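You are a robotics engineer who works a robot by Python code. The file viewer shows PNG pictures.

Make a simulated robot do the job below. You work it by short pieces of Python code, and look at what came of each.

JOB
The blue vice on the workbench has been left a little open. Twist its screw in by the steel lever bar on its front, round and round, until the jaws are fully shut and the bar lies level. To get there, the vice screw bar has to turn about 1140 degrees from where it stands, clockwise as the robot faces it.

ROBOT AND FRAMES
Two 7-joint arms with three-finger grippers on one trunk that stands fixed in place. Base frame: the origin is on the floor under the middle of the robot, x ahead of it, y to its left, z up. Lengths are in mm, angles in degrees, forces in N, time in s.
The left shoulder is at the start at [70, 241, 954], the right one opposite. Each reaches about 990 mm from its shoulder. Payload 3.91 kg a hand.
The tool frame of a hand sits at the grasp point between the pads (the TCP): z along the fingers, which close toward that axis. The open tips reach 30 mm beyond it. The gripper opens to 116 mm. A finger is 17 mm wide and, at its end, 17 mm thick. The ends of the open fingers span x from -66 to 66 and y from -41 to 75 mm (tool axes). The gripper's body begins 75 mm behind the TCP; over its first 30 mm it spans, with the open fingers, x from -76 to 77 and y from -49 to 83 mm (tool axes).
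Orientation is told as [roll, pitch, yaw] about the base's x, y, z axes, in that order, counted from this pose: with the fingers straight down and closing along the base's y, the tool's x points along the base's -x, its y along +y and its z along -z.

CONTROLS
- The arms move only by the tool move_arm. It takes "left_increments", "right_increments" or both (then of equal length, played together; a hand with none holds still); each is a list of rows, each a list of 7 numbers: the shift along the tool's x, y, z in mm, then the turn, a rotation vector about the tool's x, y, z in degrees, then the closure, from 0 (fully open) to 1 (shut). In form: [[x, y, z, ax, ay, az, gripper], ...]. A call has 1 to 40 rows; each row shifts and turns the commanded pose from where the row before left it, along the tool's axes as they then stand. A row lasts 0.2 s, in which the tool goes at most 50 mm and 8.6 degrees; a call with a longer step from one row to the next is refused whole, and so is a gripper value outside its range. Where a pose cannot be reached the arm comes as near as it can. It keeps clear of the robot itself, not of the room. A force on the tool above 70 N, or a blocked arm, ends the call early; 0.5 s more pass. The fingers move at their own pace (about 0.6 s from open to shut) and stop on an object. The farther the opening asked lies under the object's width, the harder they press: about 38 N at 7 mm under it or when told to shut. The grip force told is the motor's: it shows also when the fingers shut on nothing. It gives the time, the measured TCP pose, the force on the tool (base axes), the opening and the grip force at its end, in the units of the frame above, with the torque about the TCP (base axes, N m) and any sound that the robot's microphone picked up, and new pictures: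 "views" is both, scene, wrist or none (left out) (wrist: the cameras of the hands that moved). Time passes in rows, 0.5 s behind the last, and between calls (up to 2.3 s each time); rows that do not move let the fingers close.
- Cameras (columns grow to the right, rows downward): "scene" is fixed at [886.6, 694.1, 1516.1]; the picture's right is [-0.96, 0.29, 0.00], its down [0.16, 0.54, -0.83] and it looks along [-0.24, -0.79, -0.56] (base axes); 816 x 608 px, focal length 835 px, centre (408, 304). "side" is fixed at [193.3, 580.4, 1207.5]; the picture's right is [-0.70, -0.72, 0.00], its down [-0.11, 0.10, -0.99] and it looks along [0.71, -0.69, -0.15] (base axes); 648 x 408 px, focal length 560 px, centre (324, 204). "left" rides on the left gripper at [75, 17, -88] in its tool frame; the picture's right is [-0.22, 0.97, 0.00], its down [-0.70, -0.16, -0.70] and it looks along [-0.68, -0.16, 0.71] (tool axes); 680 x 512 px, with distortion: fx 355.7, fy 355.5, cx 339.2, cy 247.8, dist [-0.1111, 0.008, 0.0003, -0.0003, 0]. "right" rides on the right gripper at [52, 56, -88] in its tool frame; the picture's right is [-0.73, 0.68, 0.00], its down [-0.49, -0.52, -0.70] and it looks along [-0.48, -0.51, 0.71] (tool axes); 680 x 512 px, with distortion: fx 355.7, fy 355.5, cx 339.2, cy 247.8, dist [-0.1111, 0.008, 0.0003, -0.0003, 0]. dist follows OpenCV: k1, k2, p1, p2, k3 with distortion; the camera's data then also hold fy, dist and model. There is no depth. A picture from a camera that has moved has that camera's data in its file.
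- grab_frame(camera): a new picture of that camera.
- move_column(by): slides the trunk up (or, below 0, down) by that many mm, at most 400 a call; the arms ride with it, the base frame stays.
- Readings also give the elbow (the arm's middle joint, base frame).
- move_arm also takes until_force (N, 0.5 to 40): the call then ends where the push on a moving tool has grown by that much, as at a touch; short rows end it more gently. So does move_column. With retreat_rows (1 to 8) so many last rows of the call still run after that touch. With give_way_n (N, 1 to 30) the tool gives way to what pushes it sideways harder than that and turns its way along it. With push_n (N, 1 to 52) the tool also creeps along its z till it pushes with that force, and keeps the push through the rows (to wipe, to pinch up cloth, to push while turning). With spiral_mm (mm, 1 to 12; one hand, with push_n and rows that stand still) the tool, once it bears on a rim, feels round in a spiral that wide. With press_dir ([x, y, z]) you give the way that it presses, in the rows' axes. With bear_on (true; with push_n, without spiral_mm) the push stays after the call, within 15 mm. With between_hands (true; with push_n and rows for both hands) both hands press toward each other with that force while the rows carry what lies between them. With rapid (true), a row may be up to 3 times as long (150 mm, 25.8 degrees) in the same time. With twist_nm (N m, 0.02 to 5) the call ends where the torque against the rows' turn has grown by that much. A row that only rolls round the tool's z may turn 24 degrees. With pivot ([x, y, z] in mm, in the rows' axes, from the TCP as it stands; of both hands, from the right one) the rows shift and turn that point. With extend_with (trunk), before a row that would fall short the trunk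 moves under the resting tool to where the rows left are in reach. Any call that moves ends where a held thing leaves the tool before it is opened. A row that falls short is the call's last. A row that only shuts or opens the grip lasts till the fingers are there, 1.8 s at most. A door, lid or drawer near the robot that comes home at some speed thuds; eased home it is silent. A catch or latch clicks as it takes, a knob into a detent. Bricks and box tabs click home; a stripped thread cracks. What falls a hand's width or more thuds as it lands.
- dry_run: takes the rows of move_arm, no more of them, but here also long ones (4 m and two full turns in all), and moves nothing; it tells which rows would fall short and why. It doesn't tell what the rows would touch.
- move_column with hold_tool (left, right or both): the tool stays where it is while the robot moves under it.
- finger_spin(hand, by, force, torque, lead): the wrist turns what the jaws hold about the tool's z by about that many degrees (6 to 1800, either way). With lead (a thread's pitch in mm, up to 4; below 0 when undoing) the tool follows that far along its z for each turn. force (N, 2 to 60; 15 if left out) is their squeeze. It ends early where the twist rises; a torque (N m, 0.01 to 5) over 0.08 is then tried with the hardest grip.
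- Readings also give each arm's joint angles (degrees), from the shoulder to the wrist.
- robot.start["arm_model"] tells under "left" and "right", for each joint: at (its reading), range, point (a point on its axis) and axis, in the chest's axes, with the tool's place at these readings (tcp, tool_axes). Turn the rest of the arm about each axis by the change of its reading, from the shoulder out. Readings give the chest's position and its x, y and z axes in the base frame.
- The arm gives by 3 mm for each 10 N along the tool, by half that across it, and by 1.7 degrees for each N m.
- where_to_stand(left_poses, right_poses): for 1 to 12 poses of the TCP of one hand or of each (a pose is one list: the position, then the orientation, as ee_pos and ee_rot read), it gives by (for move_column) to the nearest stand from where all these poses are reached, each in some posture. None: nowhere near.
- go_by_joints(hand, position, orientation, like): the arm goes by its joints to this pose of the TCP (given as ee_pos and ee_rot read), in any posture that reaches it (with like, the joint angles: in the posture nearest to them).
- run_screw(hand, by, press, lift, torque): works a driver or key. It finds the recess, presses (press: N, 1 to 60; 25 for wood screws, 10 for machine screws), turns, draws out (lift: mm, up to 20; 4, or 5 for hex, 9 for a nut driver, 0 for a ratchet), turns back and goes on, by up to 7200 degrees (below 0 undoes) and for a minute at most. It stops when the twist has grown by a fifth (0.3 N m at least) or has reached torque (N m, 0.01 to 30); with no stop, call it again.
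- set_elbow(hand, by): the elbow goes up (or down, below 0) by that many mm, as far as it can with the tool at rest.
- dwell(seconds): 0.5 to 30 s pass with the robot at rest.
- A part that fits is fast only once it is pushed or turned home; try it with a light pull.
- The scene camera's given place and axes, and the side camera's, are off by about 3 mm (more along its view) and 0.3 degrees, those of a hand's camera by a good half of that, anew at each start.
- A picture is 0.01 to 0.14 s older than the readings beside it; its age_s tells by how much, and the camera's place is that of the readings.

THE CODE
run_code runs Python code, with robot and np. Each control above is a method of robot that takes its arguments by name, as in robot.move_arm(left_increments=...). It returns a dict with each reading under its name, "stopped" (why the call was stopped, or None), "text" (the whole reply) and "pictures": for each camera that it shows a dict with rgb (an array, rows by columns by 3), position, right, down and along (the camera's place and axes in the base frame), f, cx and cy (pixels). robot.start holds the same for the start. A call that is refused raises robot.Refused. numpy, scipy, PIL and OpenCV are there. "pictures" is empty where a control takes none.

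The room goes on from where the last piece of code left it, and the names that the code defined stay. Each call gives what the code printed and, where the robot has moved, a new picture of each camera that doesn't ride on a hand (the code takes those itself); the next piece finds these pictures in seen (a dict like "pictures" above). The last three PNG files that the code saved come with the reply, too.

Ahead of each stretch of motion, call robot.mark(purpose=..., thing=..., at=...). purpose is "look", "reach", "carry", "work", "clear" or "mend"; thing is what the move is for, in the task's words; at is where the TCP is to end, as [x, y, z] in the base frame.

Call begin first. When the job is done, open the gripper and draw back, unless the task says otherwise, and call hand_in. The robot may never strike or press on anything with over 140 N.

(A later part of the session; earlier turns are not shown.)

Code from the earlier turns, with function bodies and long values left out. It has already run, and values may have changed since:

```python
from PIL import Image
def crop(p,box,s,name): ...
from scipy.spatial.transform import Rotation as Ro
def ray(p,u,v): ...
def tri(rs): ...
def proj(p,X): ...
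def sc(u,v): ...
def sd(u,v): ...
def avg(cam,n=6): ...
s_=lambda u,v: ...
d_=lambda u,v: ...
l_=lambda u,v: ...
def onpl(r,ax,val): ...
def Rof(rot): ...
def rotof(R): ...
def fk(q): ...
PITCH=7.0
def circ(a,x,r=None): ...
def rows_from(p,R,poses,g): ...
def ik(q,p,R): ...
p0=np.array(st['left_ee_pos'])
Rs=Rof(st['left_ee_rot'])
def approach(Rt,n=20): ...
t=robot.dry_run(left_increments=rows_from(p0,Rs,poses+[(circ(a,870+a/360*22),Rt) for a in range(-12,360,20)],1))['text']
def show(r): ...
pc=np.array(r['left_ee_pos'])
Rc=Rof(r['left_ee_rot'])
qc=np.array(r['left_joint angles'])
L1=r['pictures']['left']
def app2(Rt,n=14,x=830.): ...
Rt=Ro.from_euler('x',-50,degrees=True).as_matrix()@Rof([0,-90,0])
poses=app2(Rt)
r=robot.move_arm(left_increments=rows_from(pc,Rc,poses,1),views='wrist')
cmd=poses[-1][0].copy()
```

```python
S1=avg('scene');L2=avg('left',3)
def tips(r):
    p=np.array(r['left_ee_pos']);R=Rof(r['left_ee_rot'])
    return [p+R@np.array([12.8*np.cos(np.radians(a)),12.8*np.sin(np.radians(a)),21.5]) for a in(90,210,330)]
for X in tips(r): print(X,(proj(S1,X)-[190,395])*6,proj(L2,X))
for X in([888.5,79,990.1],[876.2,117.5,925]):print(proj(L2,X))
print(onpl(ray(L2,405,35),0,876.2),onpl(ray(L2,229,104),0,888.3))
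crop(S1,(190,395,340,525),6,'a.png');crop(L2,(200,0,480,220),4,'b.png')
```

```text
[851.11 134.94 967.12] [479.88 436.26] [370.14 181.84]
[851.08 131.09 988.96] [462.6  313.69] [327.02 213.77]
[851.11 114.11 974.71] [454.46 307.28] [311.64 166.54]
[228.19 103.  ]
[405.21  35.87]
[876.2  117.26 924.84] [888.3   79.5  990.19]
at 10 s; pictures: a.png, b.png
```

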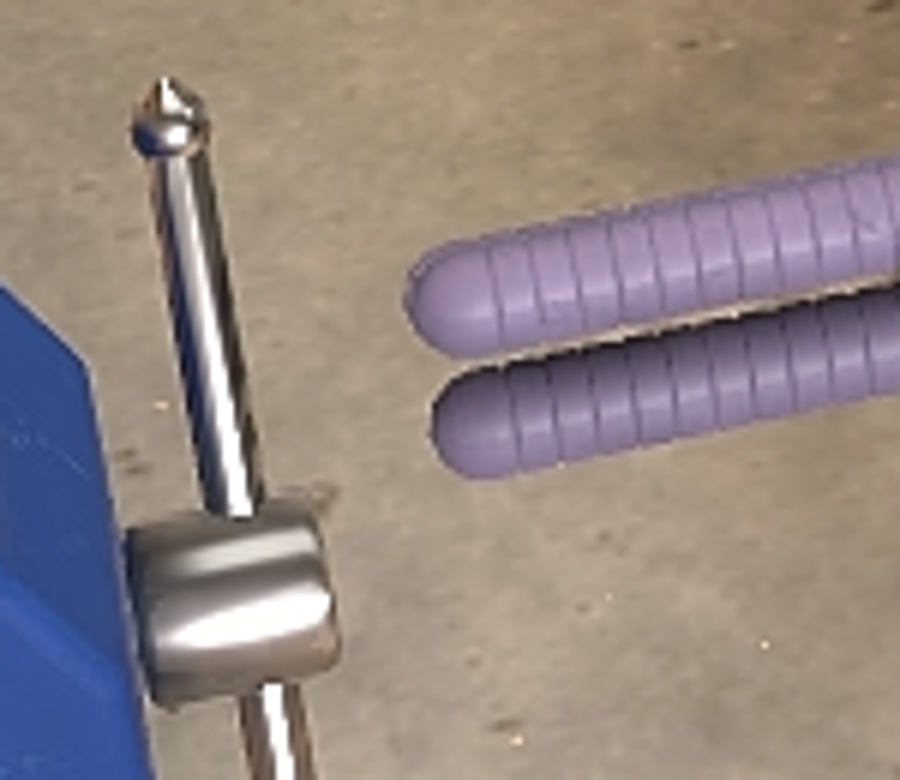

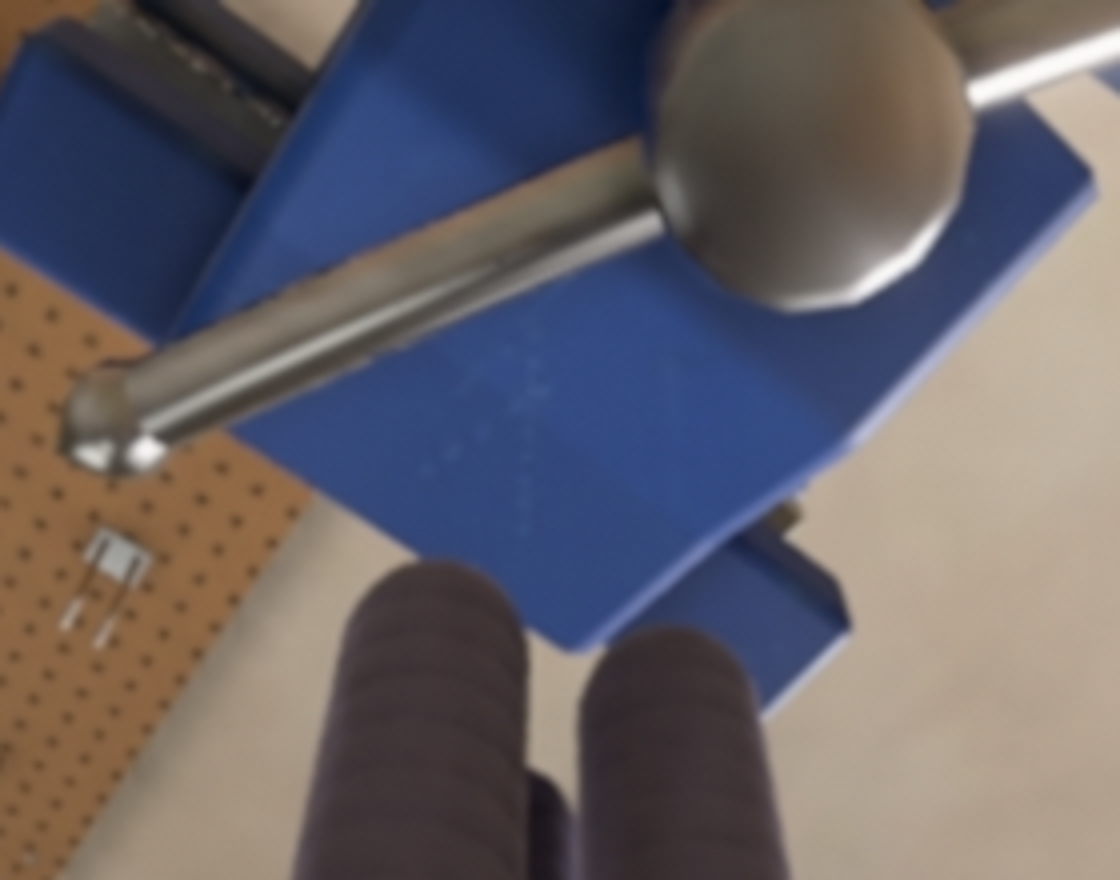

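```python
C=np.array([888.2,117.3,924.9]);X0=870.5
cmd=np.array(r['left_ee_pos'])
def xa(a): return X0+PITCH*max(0,a-4)/360
def go(pts,g=1,**kw):
    global cmd,r
    r=robot.move_arm(left_increments=rows_from(cmd,Rt,[(p,Rt) for p in pts],g),**kw)
    cmd=np.array(pts[-1]);print('\n'.join(l for l in r['text'].split('\n') if not l.startswith(('right','trunk','chest'))));print('cmd',cmd,'stopped',r['stopped'])
    return r
tgt=circ(-12,X0)
go([cmd+(tgt-cmd)*s for s in(.2,.5,.75,.92,1)])
if r['stopped'] is None and np.linalg.norm(r['left_contact_force'])<4:
    robot.mark(purpose='work',thing='steel lever bar of the vice',at=[float(v) for v in circ(120,xa(120))])
    go([circ(a,xa(a)) for a in np.linspace(-12,120,26)[1:]],until_force=35,views='wrist')
    Image.fromarray(r['pictures']['left']['rgb']).save('a.png')
```

```text
time_s: 14.5
left_ee_pos: [871.7, 128.6, 975.7]
left_ee_rot: [-90.0, -40.0, 90.0]
left_contact_force: [0.6, -0.3, 0.8]
left_wrist_torque: [0.0, 0.02, 0.0]
left_width: 8.6
left_gripper_force: 37.1
left_joint angles: [129.8, 17.3, 34.9, 90.3, -2.1, 57.9, -11.5]
left_elbow: [366.4, 335.2, 1165.5]
left joints allow a turn about the tool's z of: [100.0, -270.0]
cmd [870.5  128.11 975.76] stopped None
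time_s: 20.0
left_ee_pos: [874.0, 73.2, 899.8]
left_ee_rot: [-90.0, -40.0, 89.9]
left_contact_force: [1.6, -0.9, 0.6]
left_wrist_torque: [0.01, 0.0, -0.03]
left_width: 7.9
left_gripper_force: 38.1
left_joint angles: [121.7, 8.9, 34.3, 86.1, -5.0, 65.4, -8.9]
left_elbow: [395.9, 278.5, 1127.4]
left joints allow a turn about the tool's z of: [90.0, -270.0]
cmd [872.76  72.27 898.9 ] stopped None
at 20 s; pictures: scene, side, a.png
```

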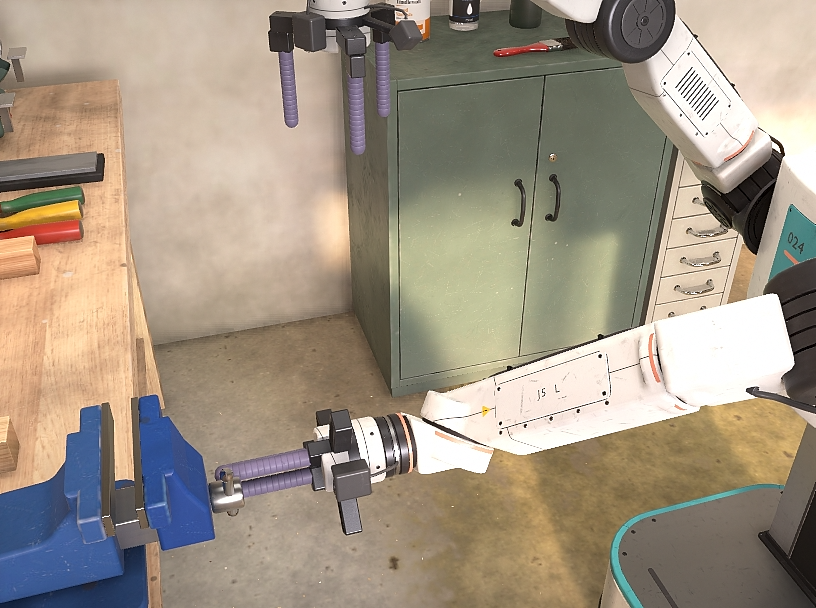

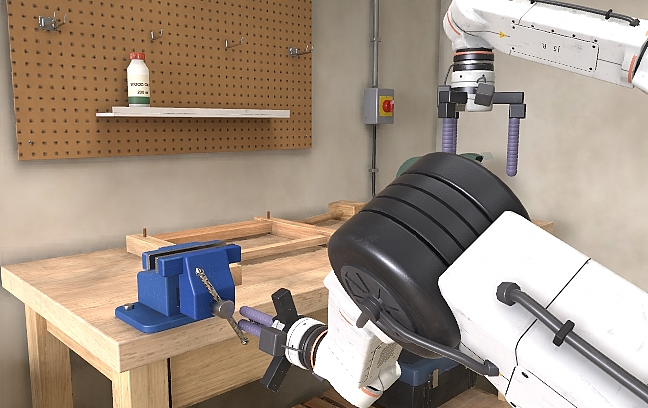

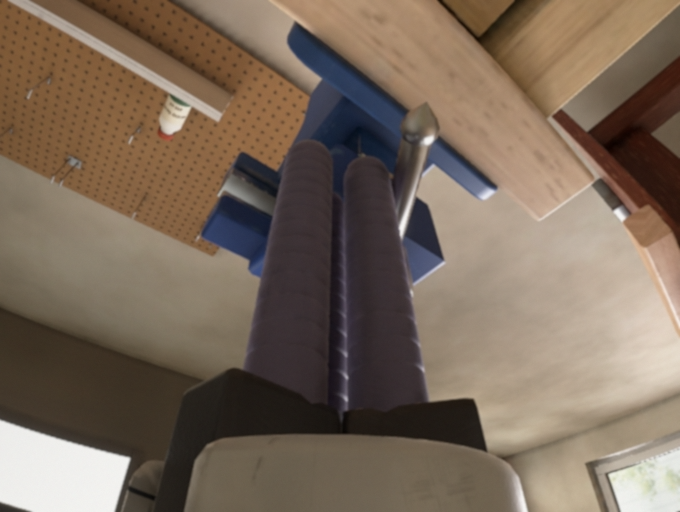

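```python
X0=870.0
def ramp(a0,a1,n):
    w=np.ones(n);w[0]=w[-1]=.4;w[1]=w[-2]=.75
    return a0+(a1-a0)*np.cumsum(w)/w.sum()
robot.mark(purpose='work',thing='steel lever bar of the vice',at=[float(v) for v in circ(720,xa(720))])
go([circ(a,xa(a)) for a in ramp(120,720,40)],views='wrist')
S2=avg('scene',2)
Image.fromarray(r['pictures']['left']['rgb']).save('a.png');crop(S2,(60,380,290,600),4,'b.png')
```

```text
time_s: 28.8
left_ee_pos: [884.8, 118.2, 979.7]
left_ee_rot: [-90.1, -40.1, 90.1]
left_contact_force: [-0.1, 1.8, 1.1]
left_wrist_torque: [0.02, -0.02, 0.05]
left_width: 7.9
left_gripper_force: 38.0
left_joint angles: [130.0, 13.1, 32.4, 86.6, 0.5, 55.5, -8.2]
left_elbow: [364.7, 308.3, 1169.5]
left joints allow a turn about the tool's z of: [90.0, -270.0]
cmd [883.92 117.3  976.9 ] stopped None
at 29 s; pictures: scene, side, a.png, b.png
```

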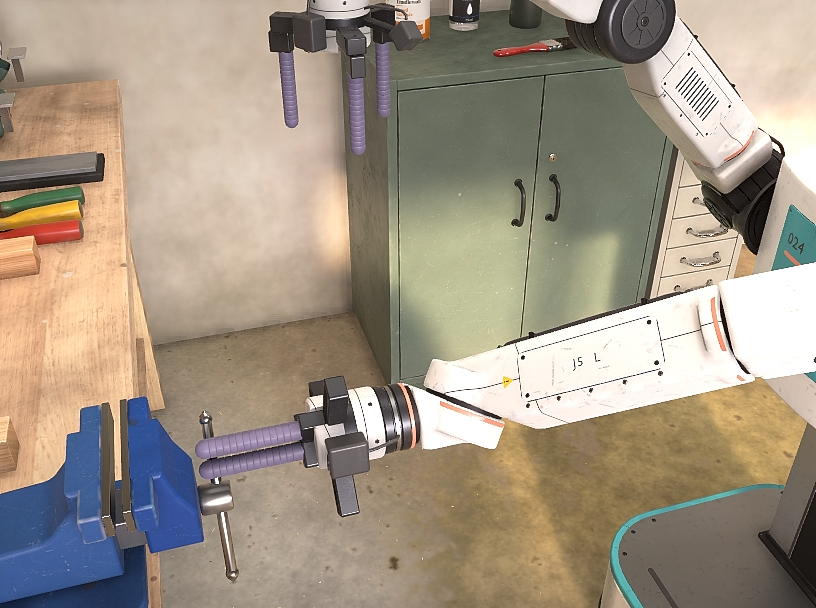

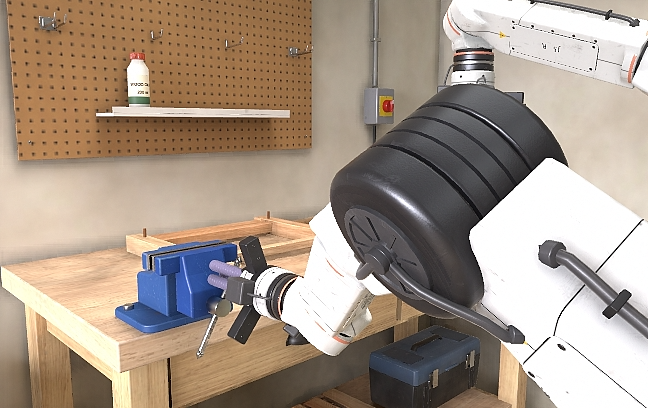

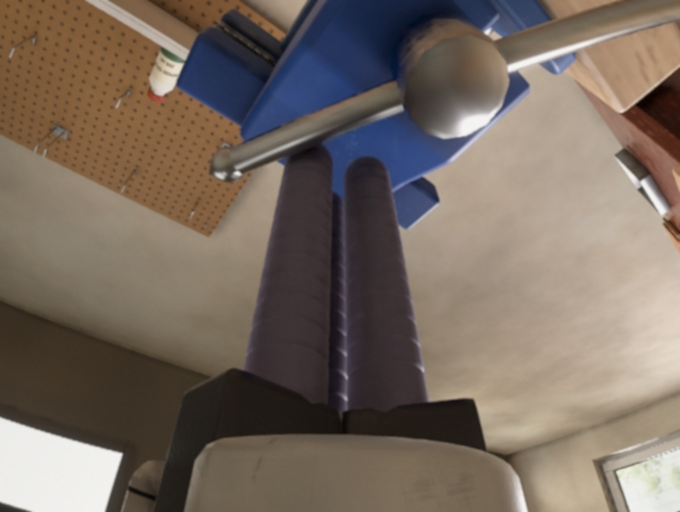

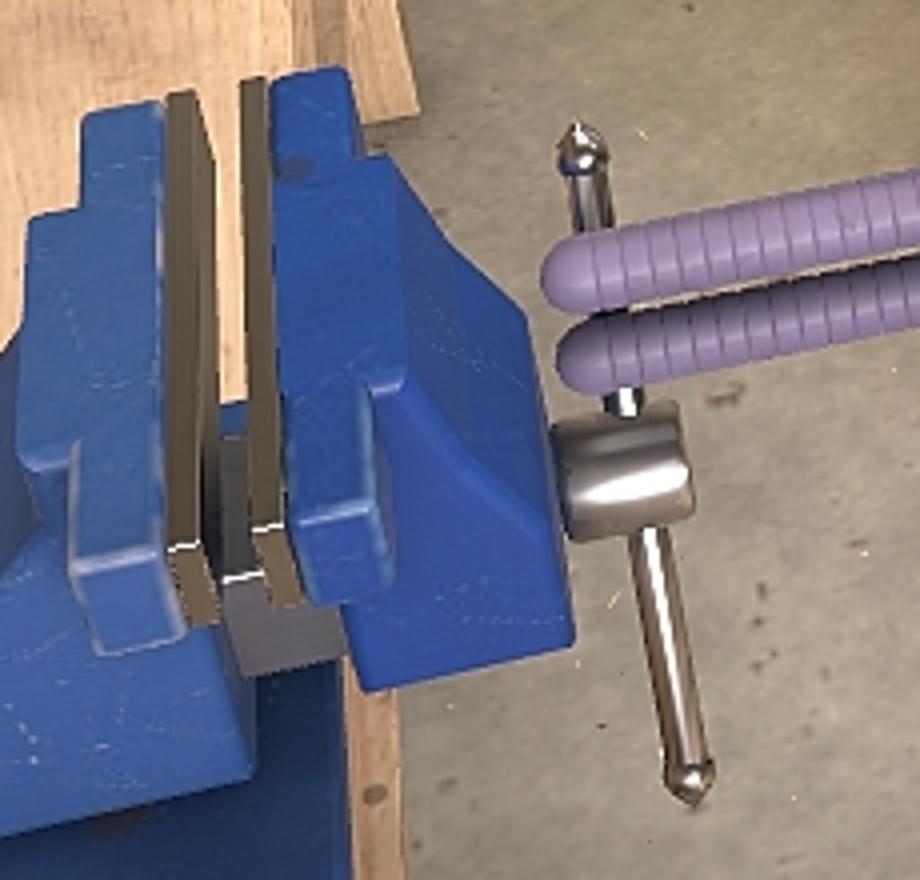

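```python
print(onpl(sc(198,545),2,1002.5),onpl(sc(251,531),2,1002.5),onpl(sc(314,518),2,1002.5),onpl(sc(241,79),2,1002.5),onpl(sc(294,70),2,1002.5))
print(onpl(sc(583,152),2,993),onpl(sc(689,778),2,857))
L3=r['pictures']['left'];b=onpl(ray(L3,225,165),0,900.2);print(b,np.degrees(np.arctan2(C[1]-b[1],b[2]-C[2])))
print(onpl(sc(541,277),2,991.7),onpl(sc(557,360),2,970),onpl(sc(527,315),2,946))
crop(S2,(90,390,160,550),7,'a.png')
```

```text
[ 984.35  187.86 1002.5 ] [ 974.16  187.09 1002.5 ] [ 961.96  187.17 1002.5 ] [ 974.43   42.73 1002.5 ] [ 962.43   42.93 1002.5 ]
[900.13  80.34 993.  ] [900.1  152.91 857.  ]
[900.2   79.65 992.49] 29.122182632866632
[912.99 118.18 991.7 ] [912.84 122.46 970.  ] [919.58  80.18 946.  ]
at 29 s; pictures: a.png
```

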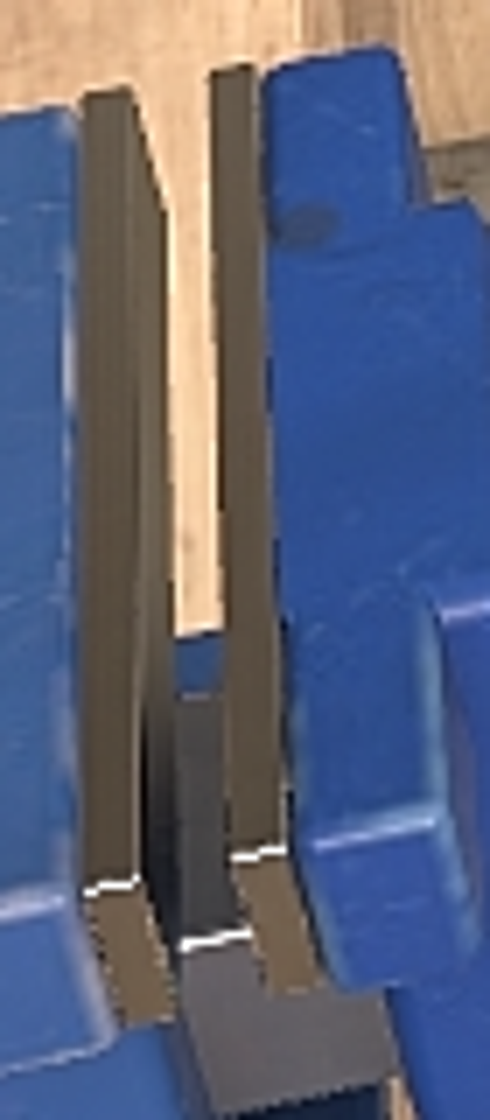

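```python
PITCH=6.0
xb=lambda a: max(xa(a),883.9)
robot.mark(purpose='work',thing='steel lever bar of the vice',at=[float(v) for v in circ(1145,xb(1145))])
go([circ(a,xb(a)) for a in ramp(720,1122,28)])
if r['stopped'] is None and np.linalg.norm(r['left_contact_force'])<10:
    go([circ(a,xb(a)) for a in (1126,1130,1134,1137,1140,1142,1143.5,1145)],until_force=12,views='wrist')
S3=avg('scene',2);L4=avg('left',1)
Image.fromarray(L4['rgb']).save('a.png');crop(S3,(60,380,290,600),4,'b.png')
```

```text
time_s: 35.7
left_ee_pos: [890.4, 84.7, 964.8]
left_ee_rot: [-90.1, -39.9, 90.2]
left_contact_force: [0.8, -0.4, 1.3]
left_wrist_torque: [-0.02, -0.04, 0.02]
left_width: 7.9
left_gripper_force: 37.9
left_joint angles: [128.3, 7.6, 31.5, 83.5, 3.0, 56.6, -6.9]
left_elbow: [376.0, 273.3, 1160.3]
left joints allow a turn about the tool's z of: [80.0, -270.0]
cmd [888.63  82.51 963.54] stopped None
time_s: 37.7
left_ee_pos: [889.5, 72.5, 948.8]
left_ee_rot: [-90.2, -40.1, 90.1]
left_contact_force: [0.6, 0.0, 3.9]
left_wrist_torque: [0.03, -0.02, 0.01]
left_width: 7.9
left_gripper_force: 38.1
left_joint angles: [126.6, 6.0, 31.4, 82.6, 2.4, 58.1, -6.6]
left_elbow: [381.5, 262.6, 1151.8]
left joints allow a turn about the tool's z of: [80.0, -270.0]
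cmd [889.02  70.17 946.88] stopped None
at 39 s; pictures: scene, side, a.png, b.png
```

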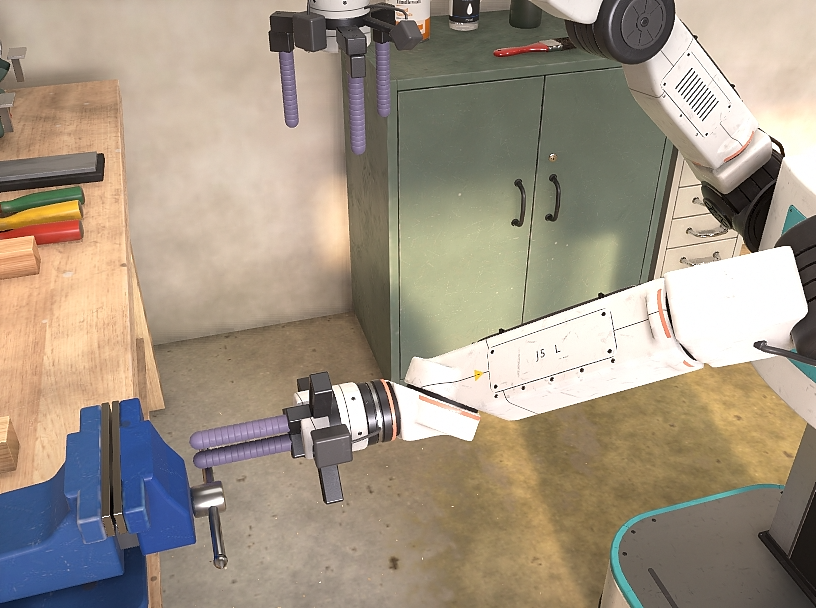

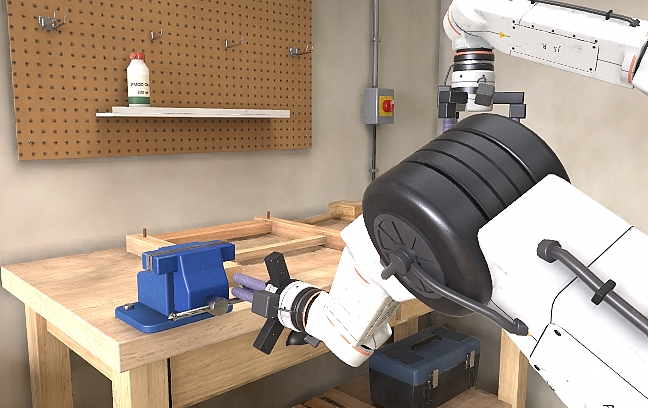

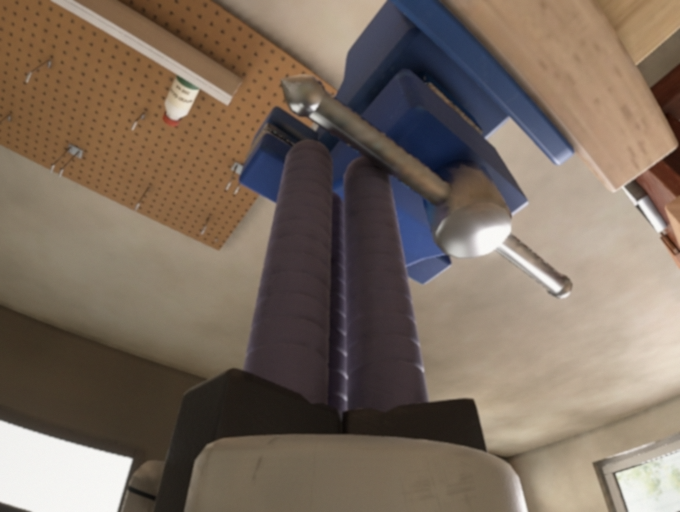

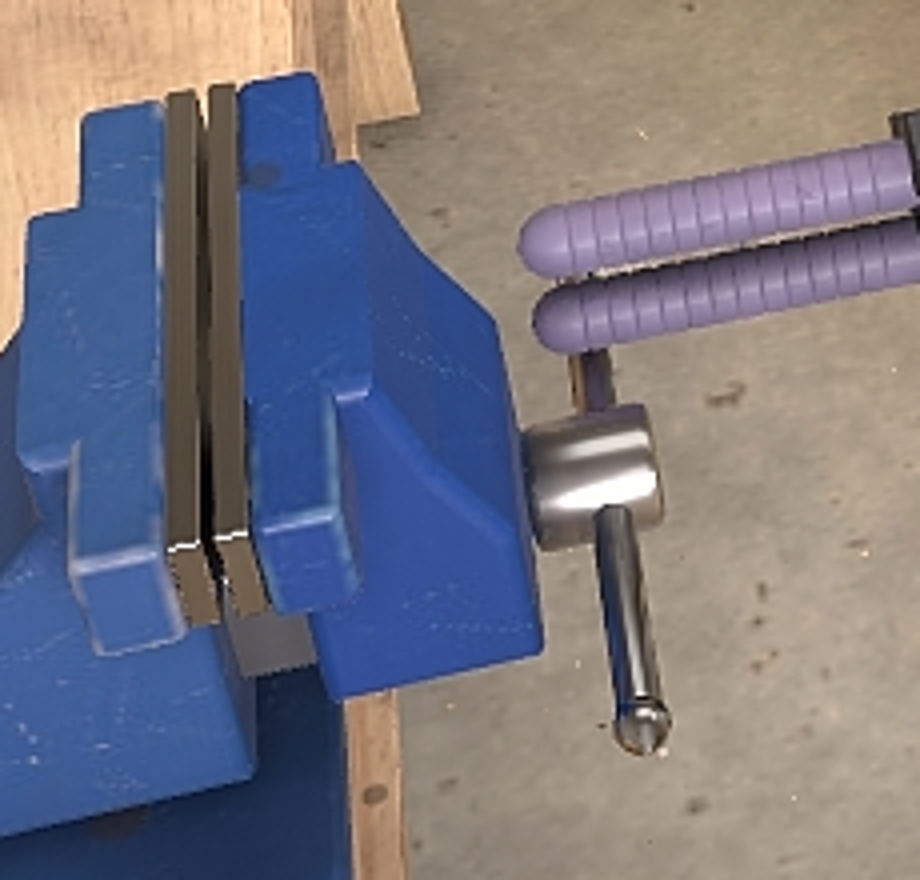

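```python
e1=onpl(ray(L4,304,95),0,907.2);e2=onpl(ray(L4,560,286),0,907.2);print(e1,e2,np.degrees(np.arctan2(e2[1]-e1[1],e1[2]-e2[2])))
robot.mark(purpose='work',thing='steel lever bar of the vice',at=[float(v) for v in circ(1150,xb(1150))])
go([circ(a,xb(a)) for a in np.linspace(1145,1155,11)[1:]],until_force=14,views='wrist')
S4=avg('scene',2);L5=r['pictures']['left']
Image.fromarray(L5['rgb']).save('a.png');crop(S4,(60,380,290,600),4,'b.png')
```

```text
[907.2   41.93 925.72] [907.2  190.68 925.8 ] 90.02875848118289
time_s: 41.7
left_ee_pos: [889.9, 71.1, 948.7]
left_ee_rot: [-90.9, -40.0, 90.6]
left_contact_force: [-1.3, -0.1, 2.3]
left_wrist_torque: [-0.01, -0.06, -0.03]
left_width: 7.9
left_gripper_force: 37.8
left_joint angles: [126.4, 5.5, 31.3, 82.3, 2.2, 58.7, -6.5]
left_elbow: [383.5, 259.3, 1154.7]
left joints allow a turn about the tool's z of: [70.0, -270.0]
stopped in row 10 (left hand): the force on the tool changed by as much as was asked; the commanded pose now lies on the row's line, as far along as the tool got
cmd [889.18  67.07 938.36] stopped stopped in row 10 (left hand): the force on the tool changed by as much as was asked; the commanded pose now lies on the row's line, as far along as the tool got
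at 42 s; pictures: scene, side, a.png, b.png
```

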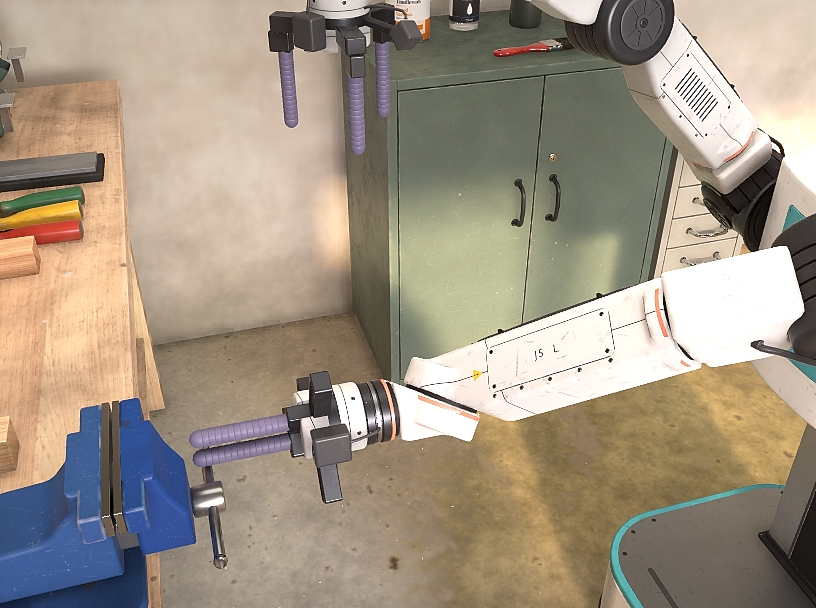

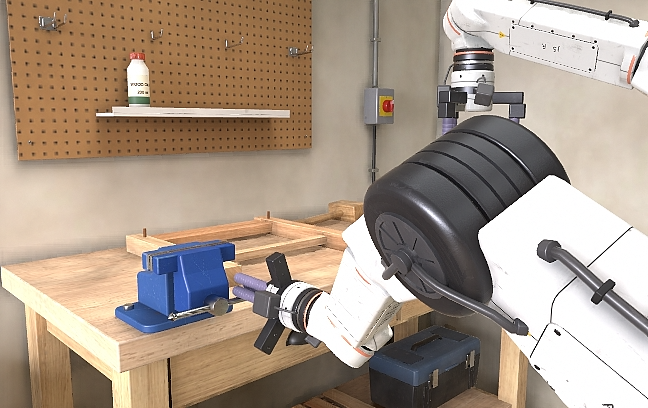

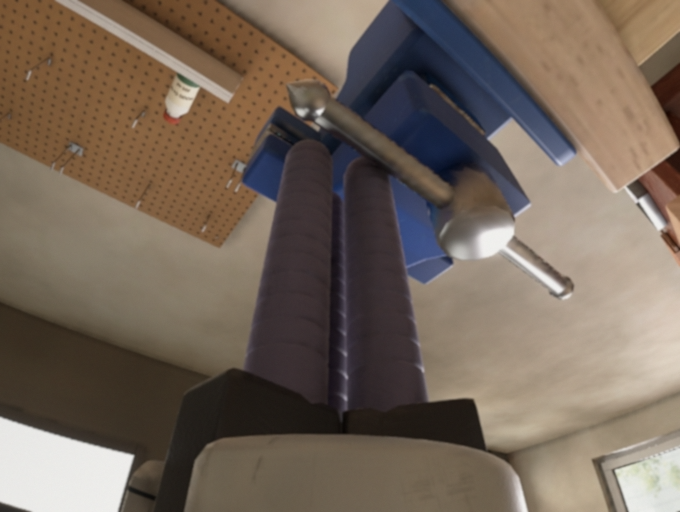

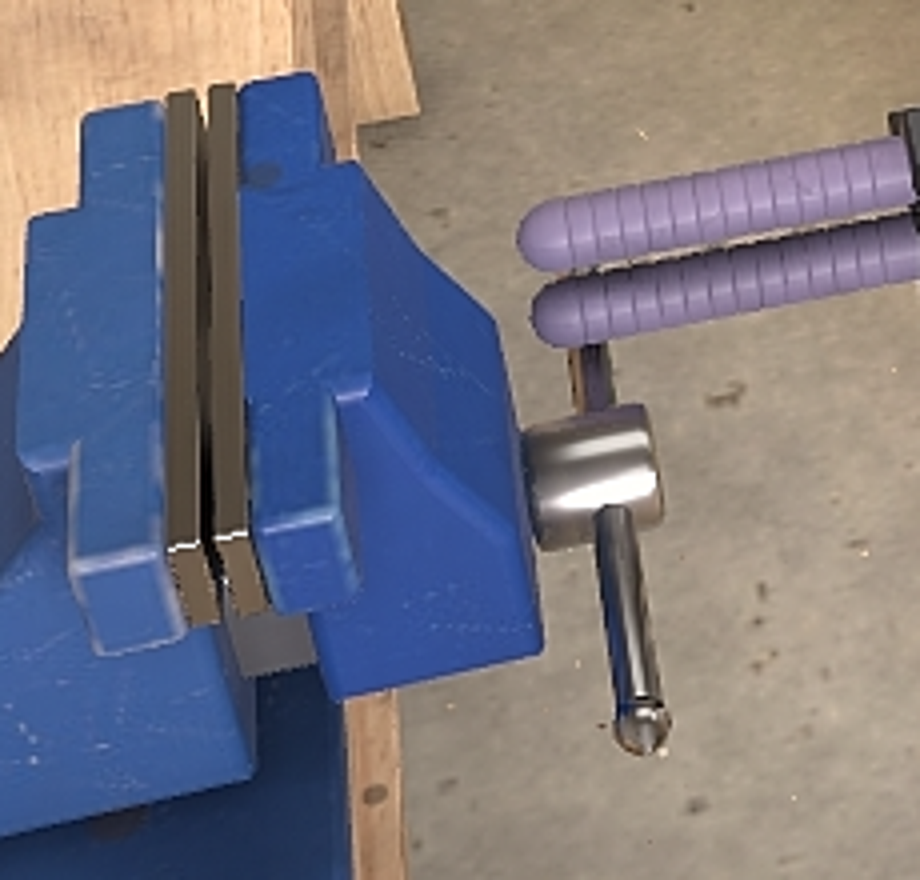

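```python
cmd=np.array(r['left_ee_pos']);Rt=Rof(r['left_ee_rot'])
offs=[(-1,0,4),(-8,0,9),(-25,0,13),(-50,0,16),(-78,0,19),(-102,0,22),(-116,0,24),(-120,0,25)]
pts=[cmd+np.array(o) for o in offs]
robot.mark(purpose='clear',thing='steel lever bar of the vice',at=[float(v) for v in pts[-1]])
go(pts,g=[1,1,1,1,.65,.3,0,0],views='wrist')
S5=avg('scene',2);D5=avg('side',2);L6=r['pictures']['left']
Image.fromarray(L6['rgb']).save('a.png');crop(S5,(60,380,290,600),4,'b.png');crop(D5,(125,225,285,375),6,'c.png')
for y in(41.2,193.4): print((proj(S5,[907.2,y,924.9])-[60,380])*4,(proj(D5,[907.2,y,924.9])-[125,225])*6,proj(L6,[907.2,y,924.9]))
```

```text
time_s: 44.5
left_ee_pos: [770.7, 71.7, 972.4]
left_ee_rot: [-90.4, -39.8, 90.1]
left_contact_force: [-0.1, -0.5, 0.3]
left_wrist_torque: [0.03, 0.0, 0.0]
left_width: 115.6
left_gripper_force: 0.1
left_joint angles: [141.4, 8.2, 30.7, 107.8, 1.4, 71.3, -6.4]
left_elbow: [324.2, 279.2, 1226.9]
left joints allow a turn about the tool's z of: [60.0, -280.0]
cmd [769.9  71.1 973.7] stopped None
[576.91 259.88] [790.97 417.37] [349.56 -22.76]
[641.31 731.12] [288.41 551.78] [520.27 137.84]
at 44 s; pictures: scene, side, a.png, b.png, c.png
```

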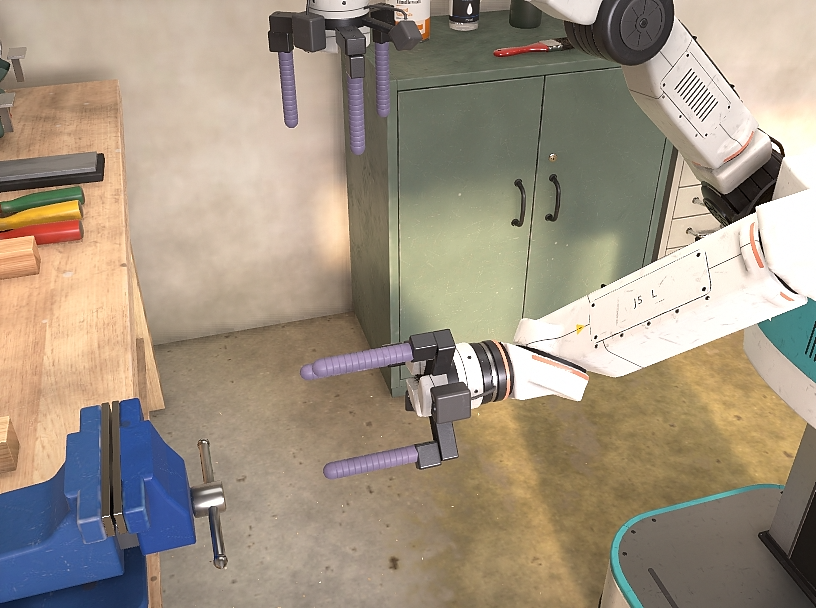

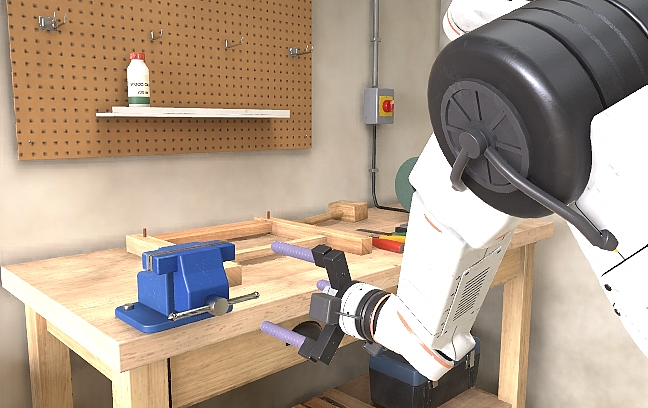

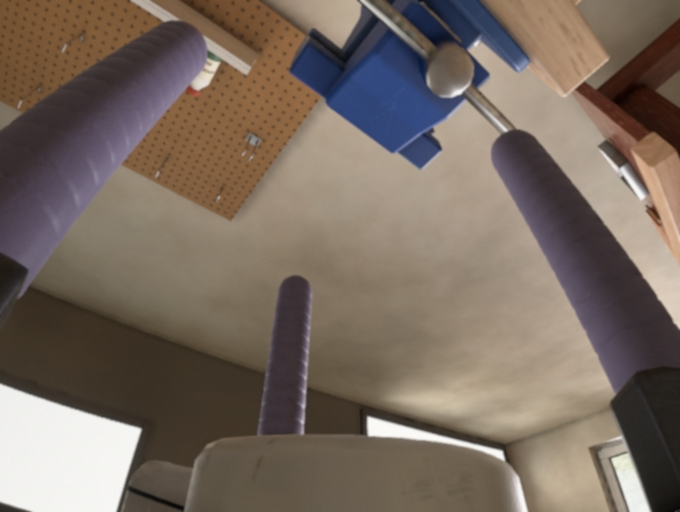

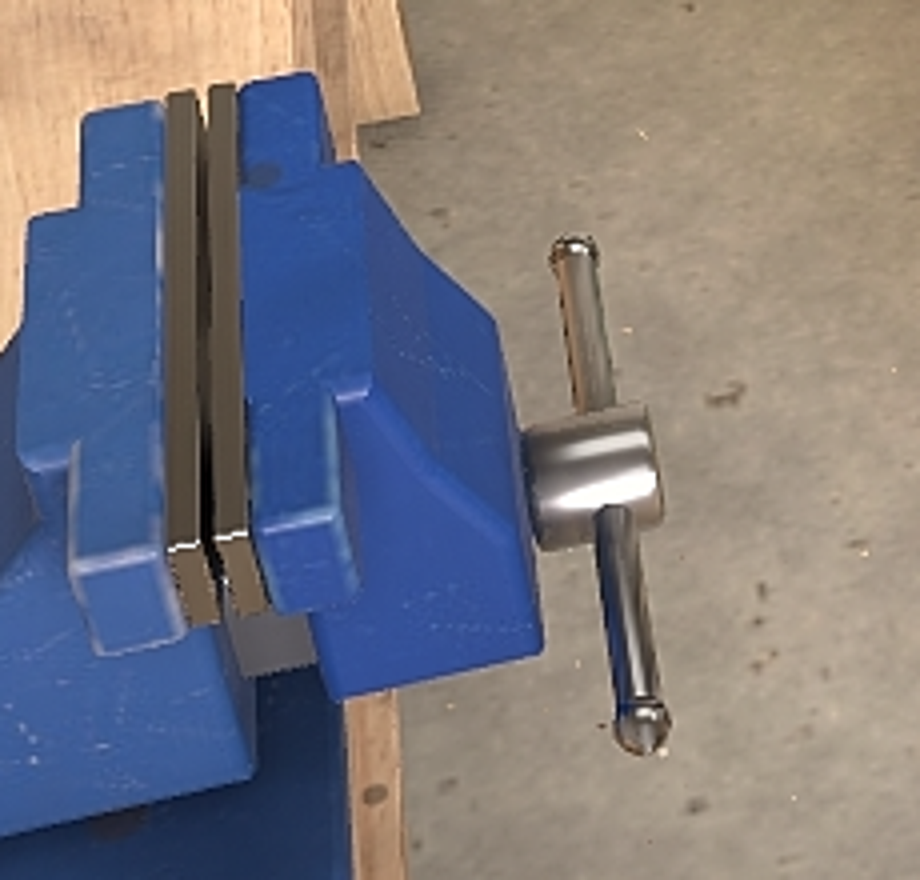

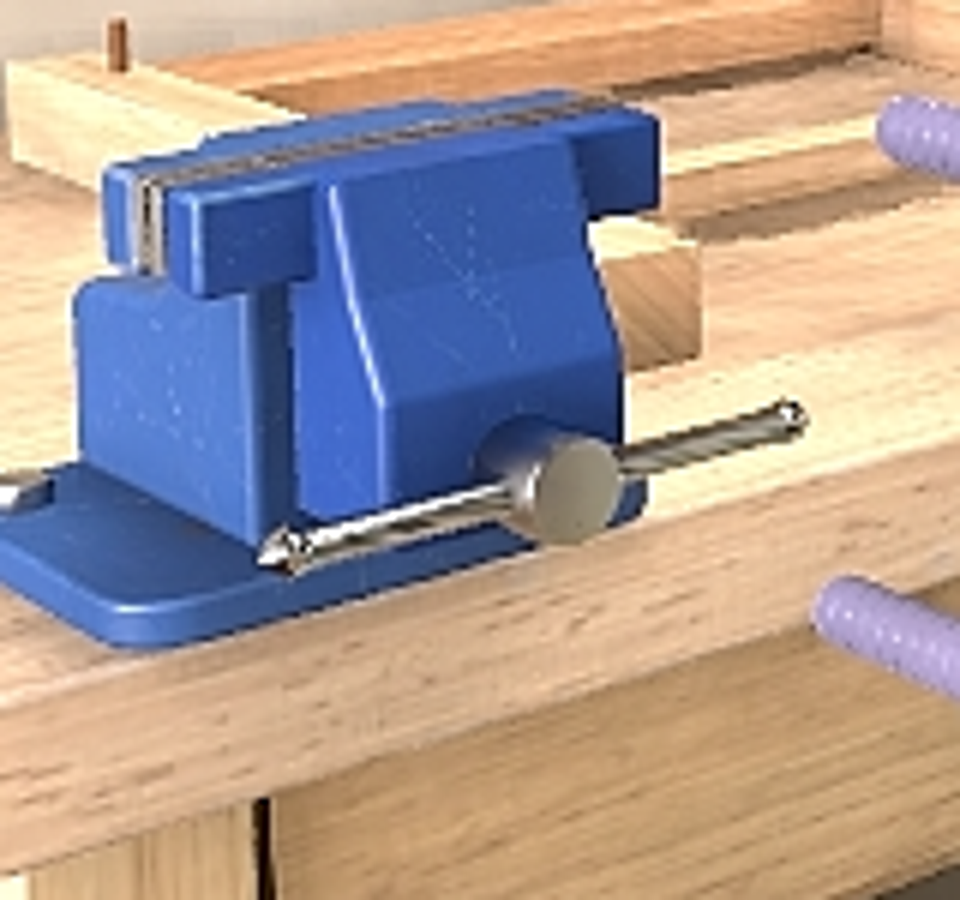

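Request:
hand_in()

```text
Handed in.
```

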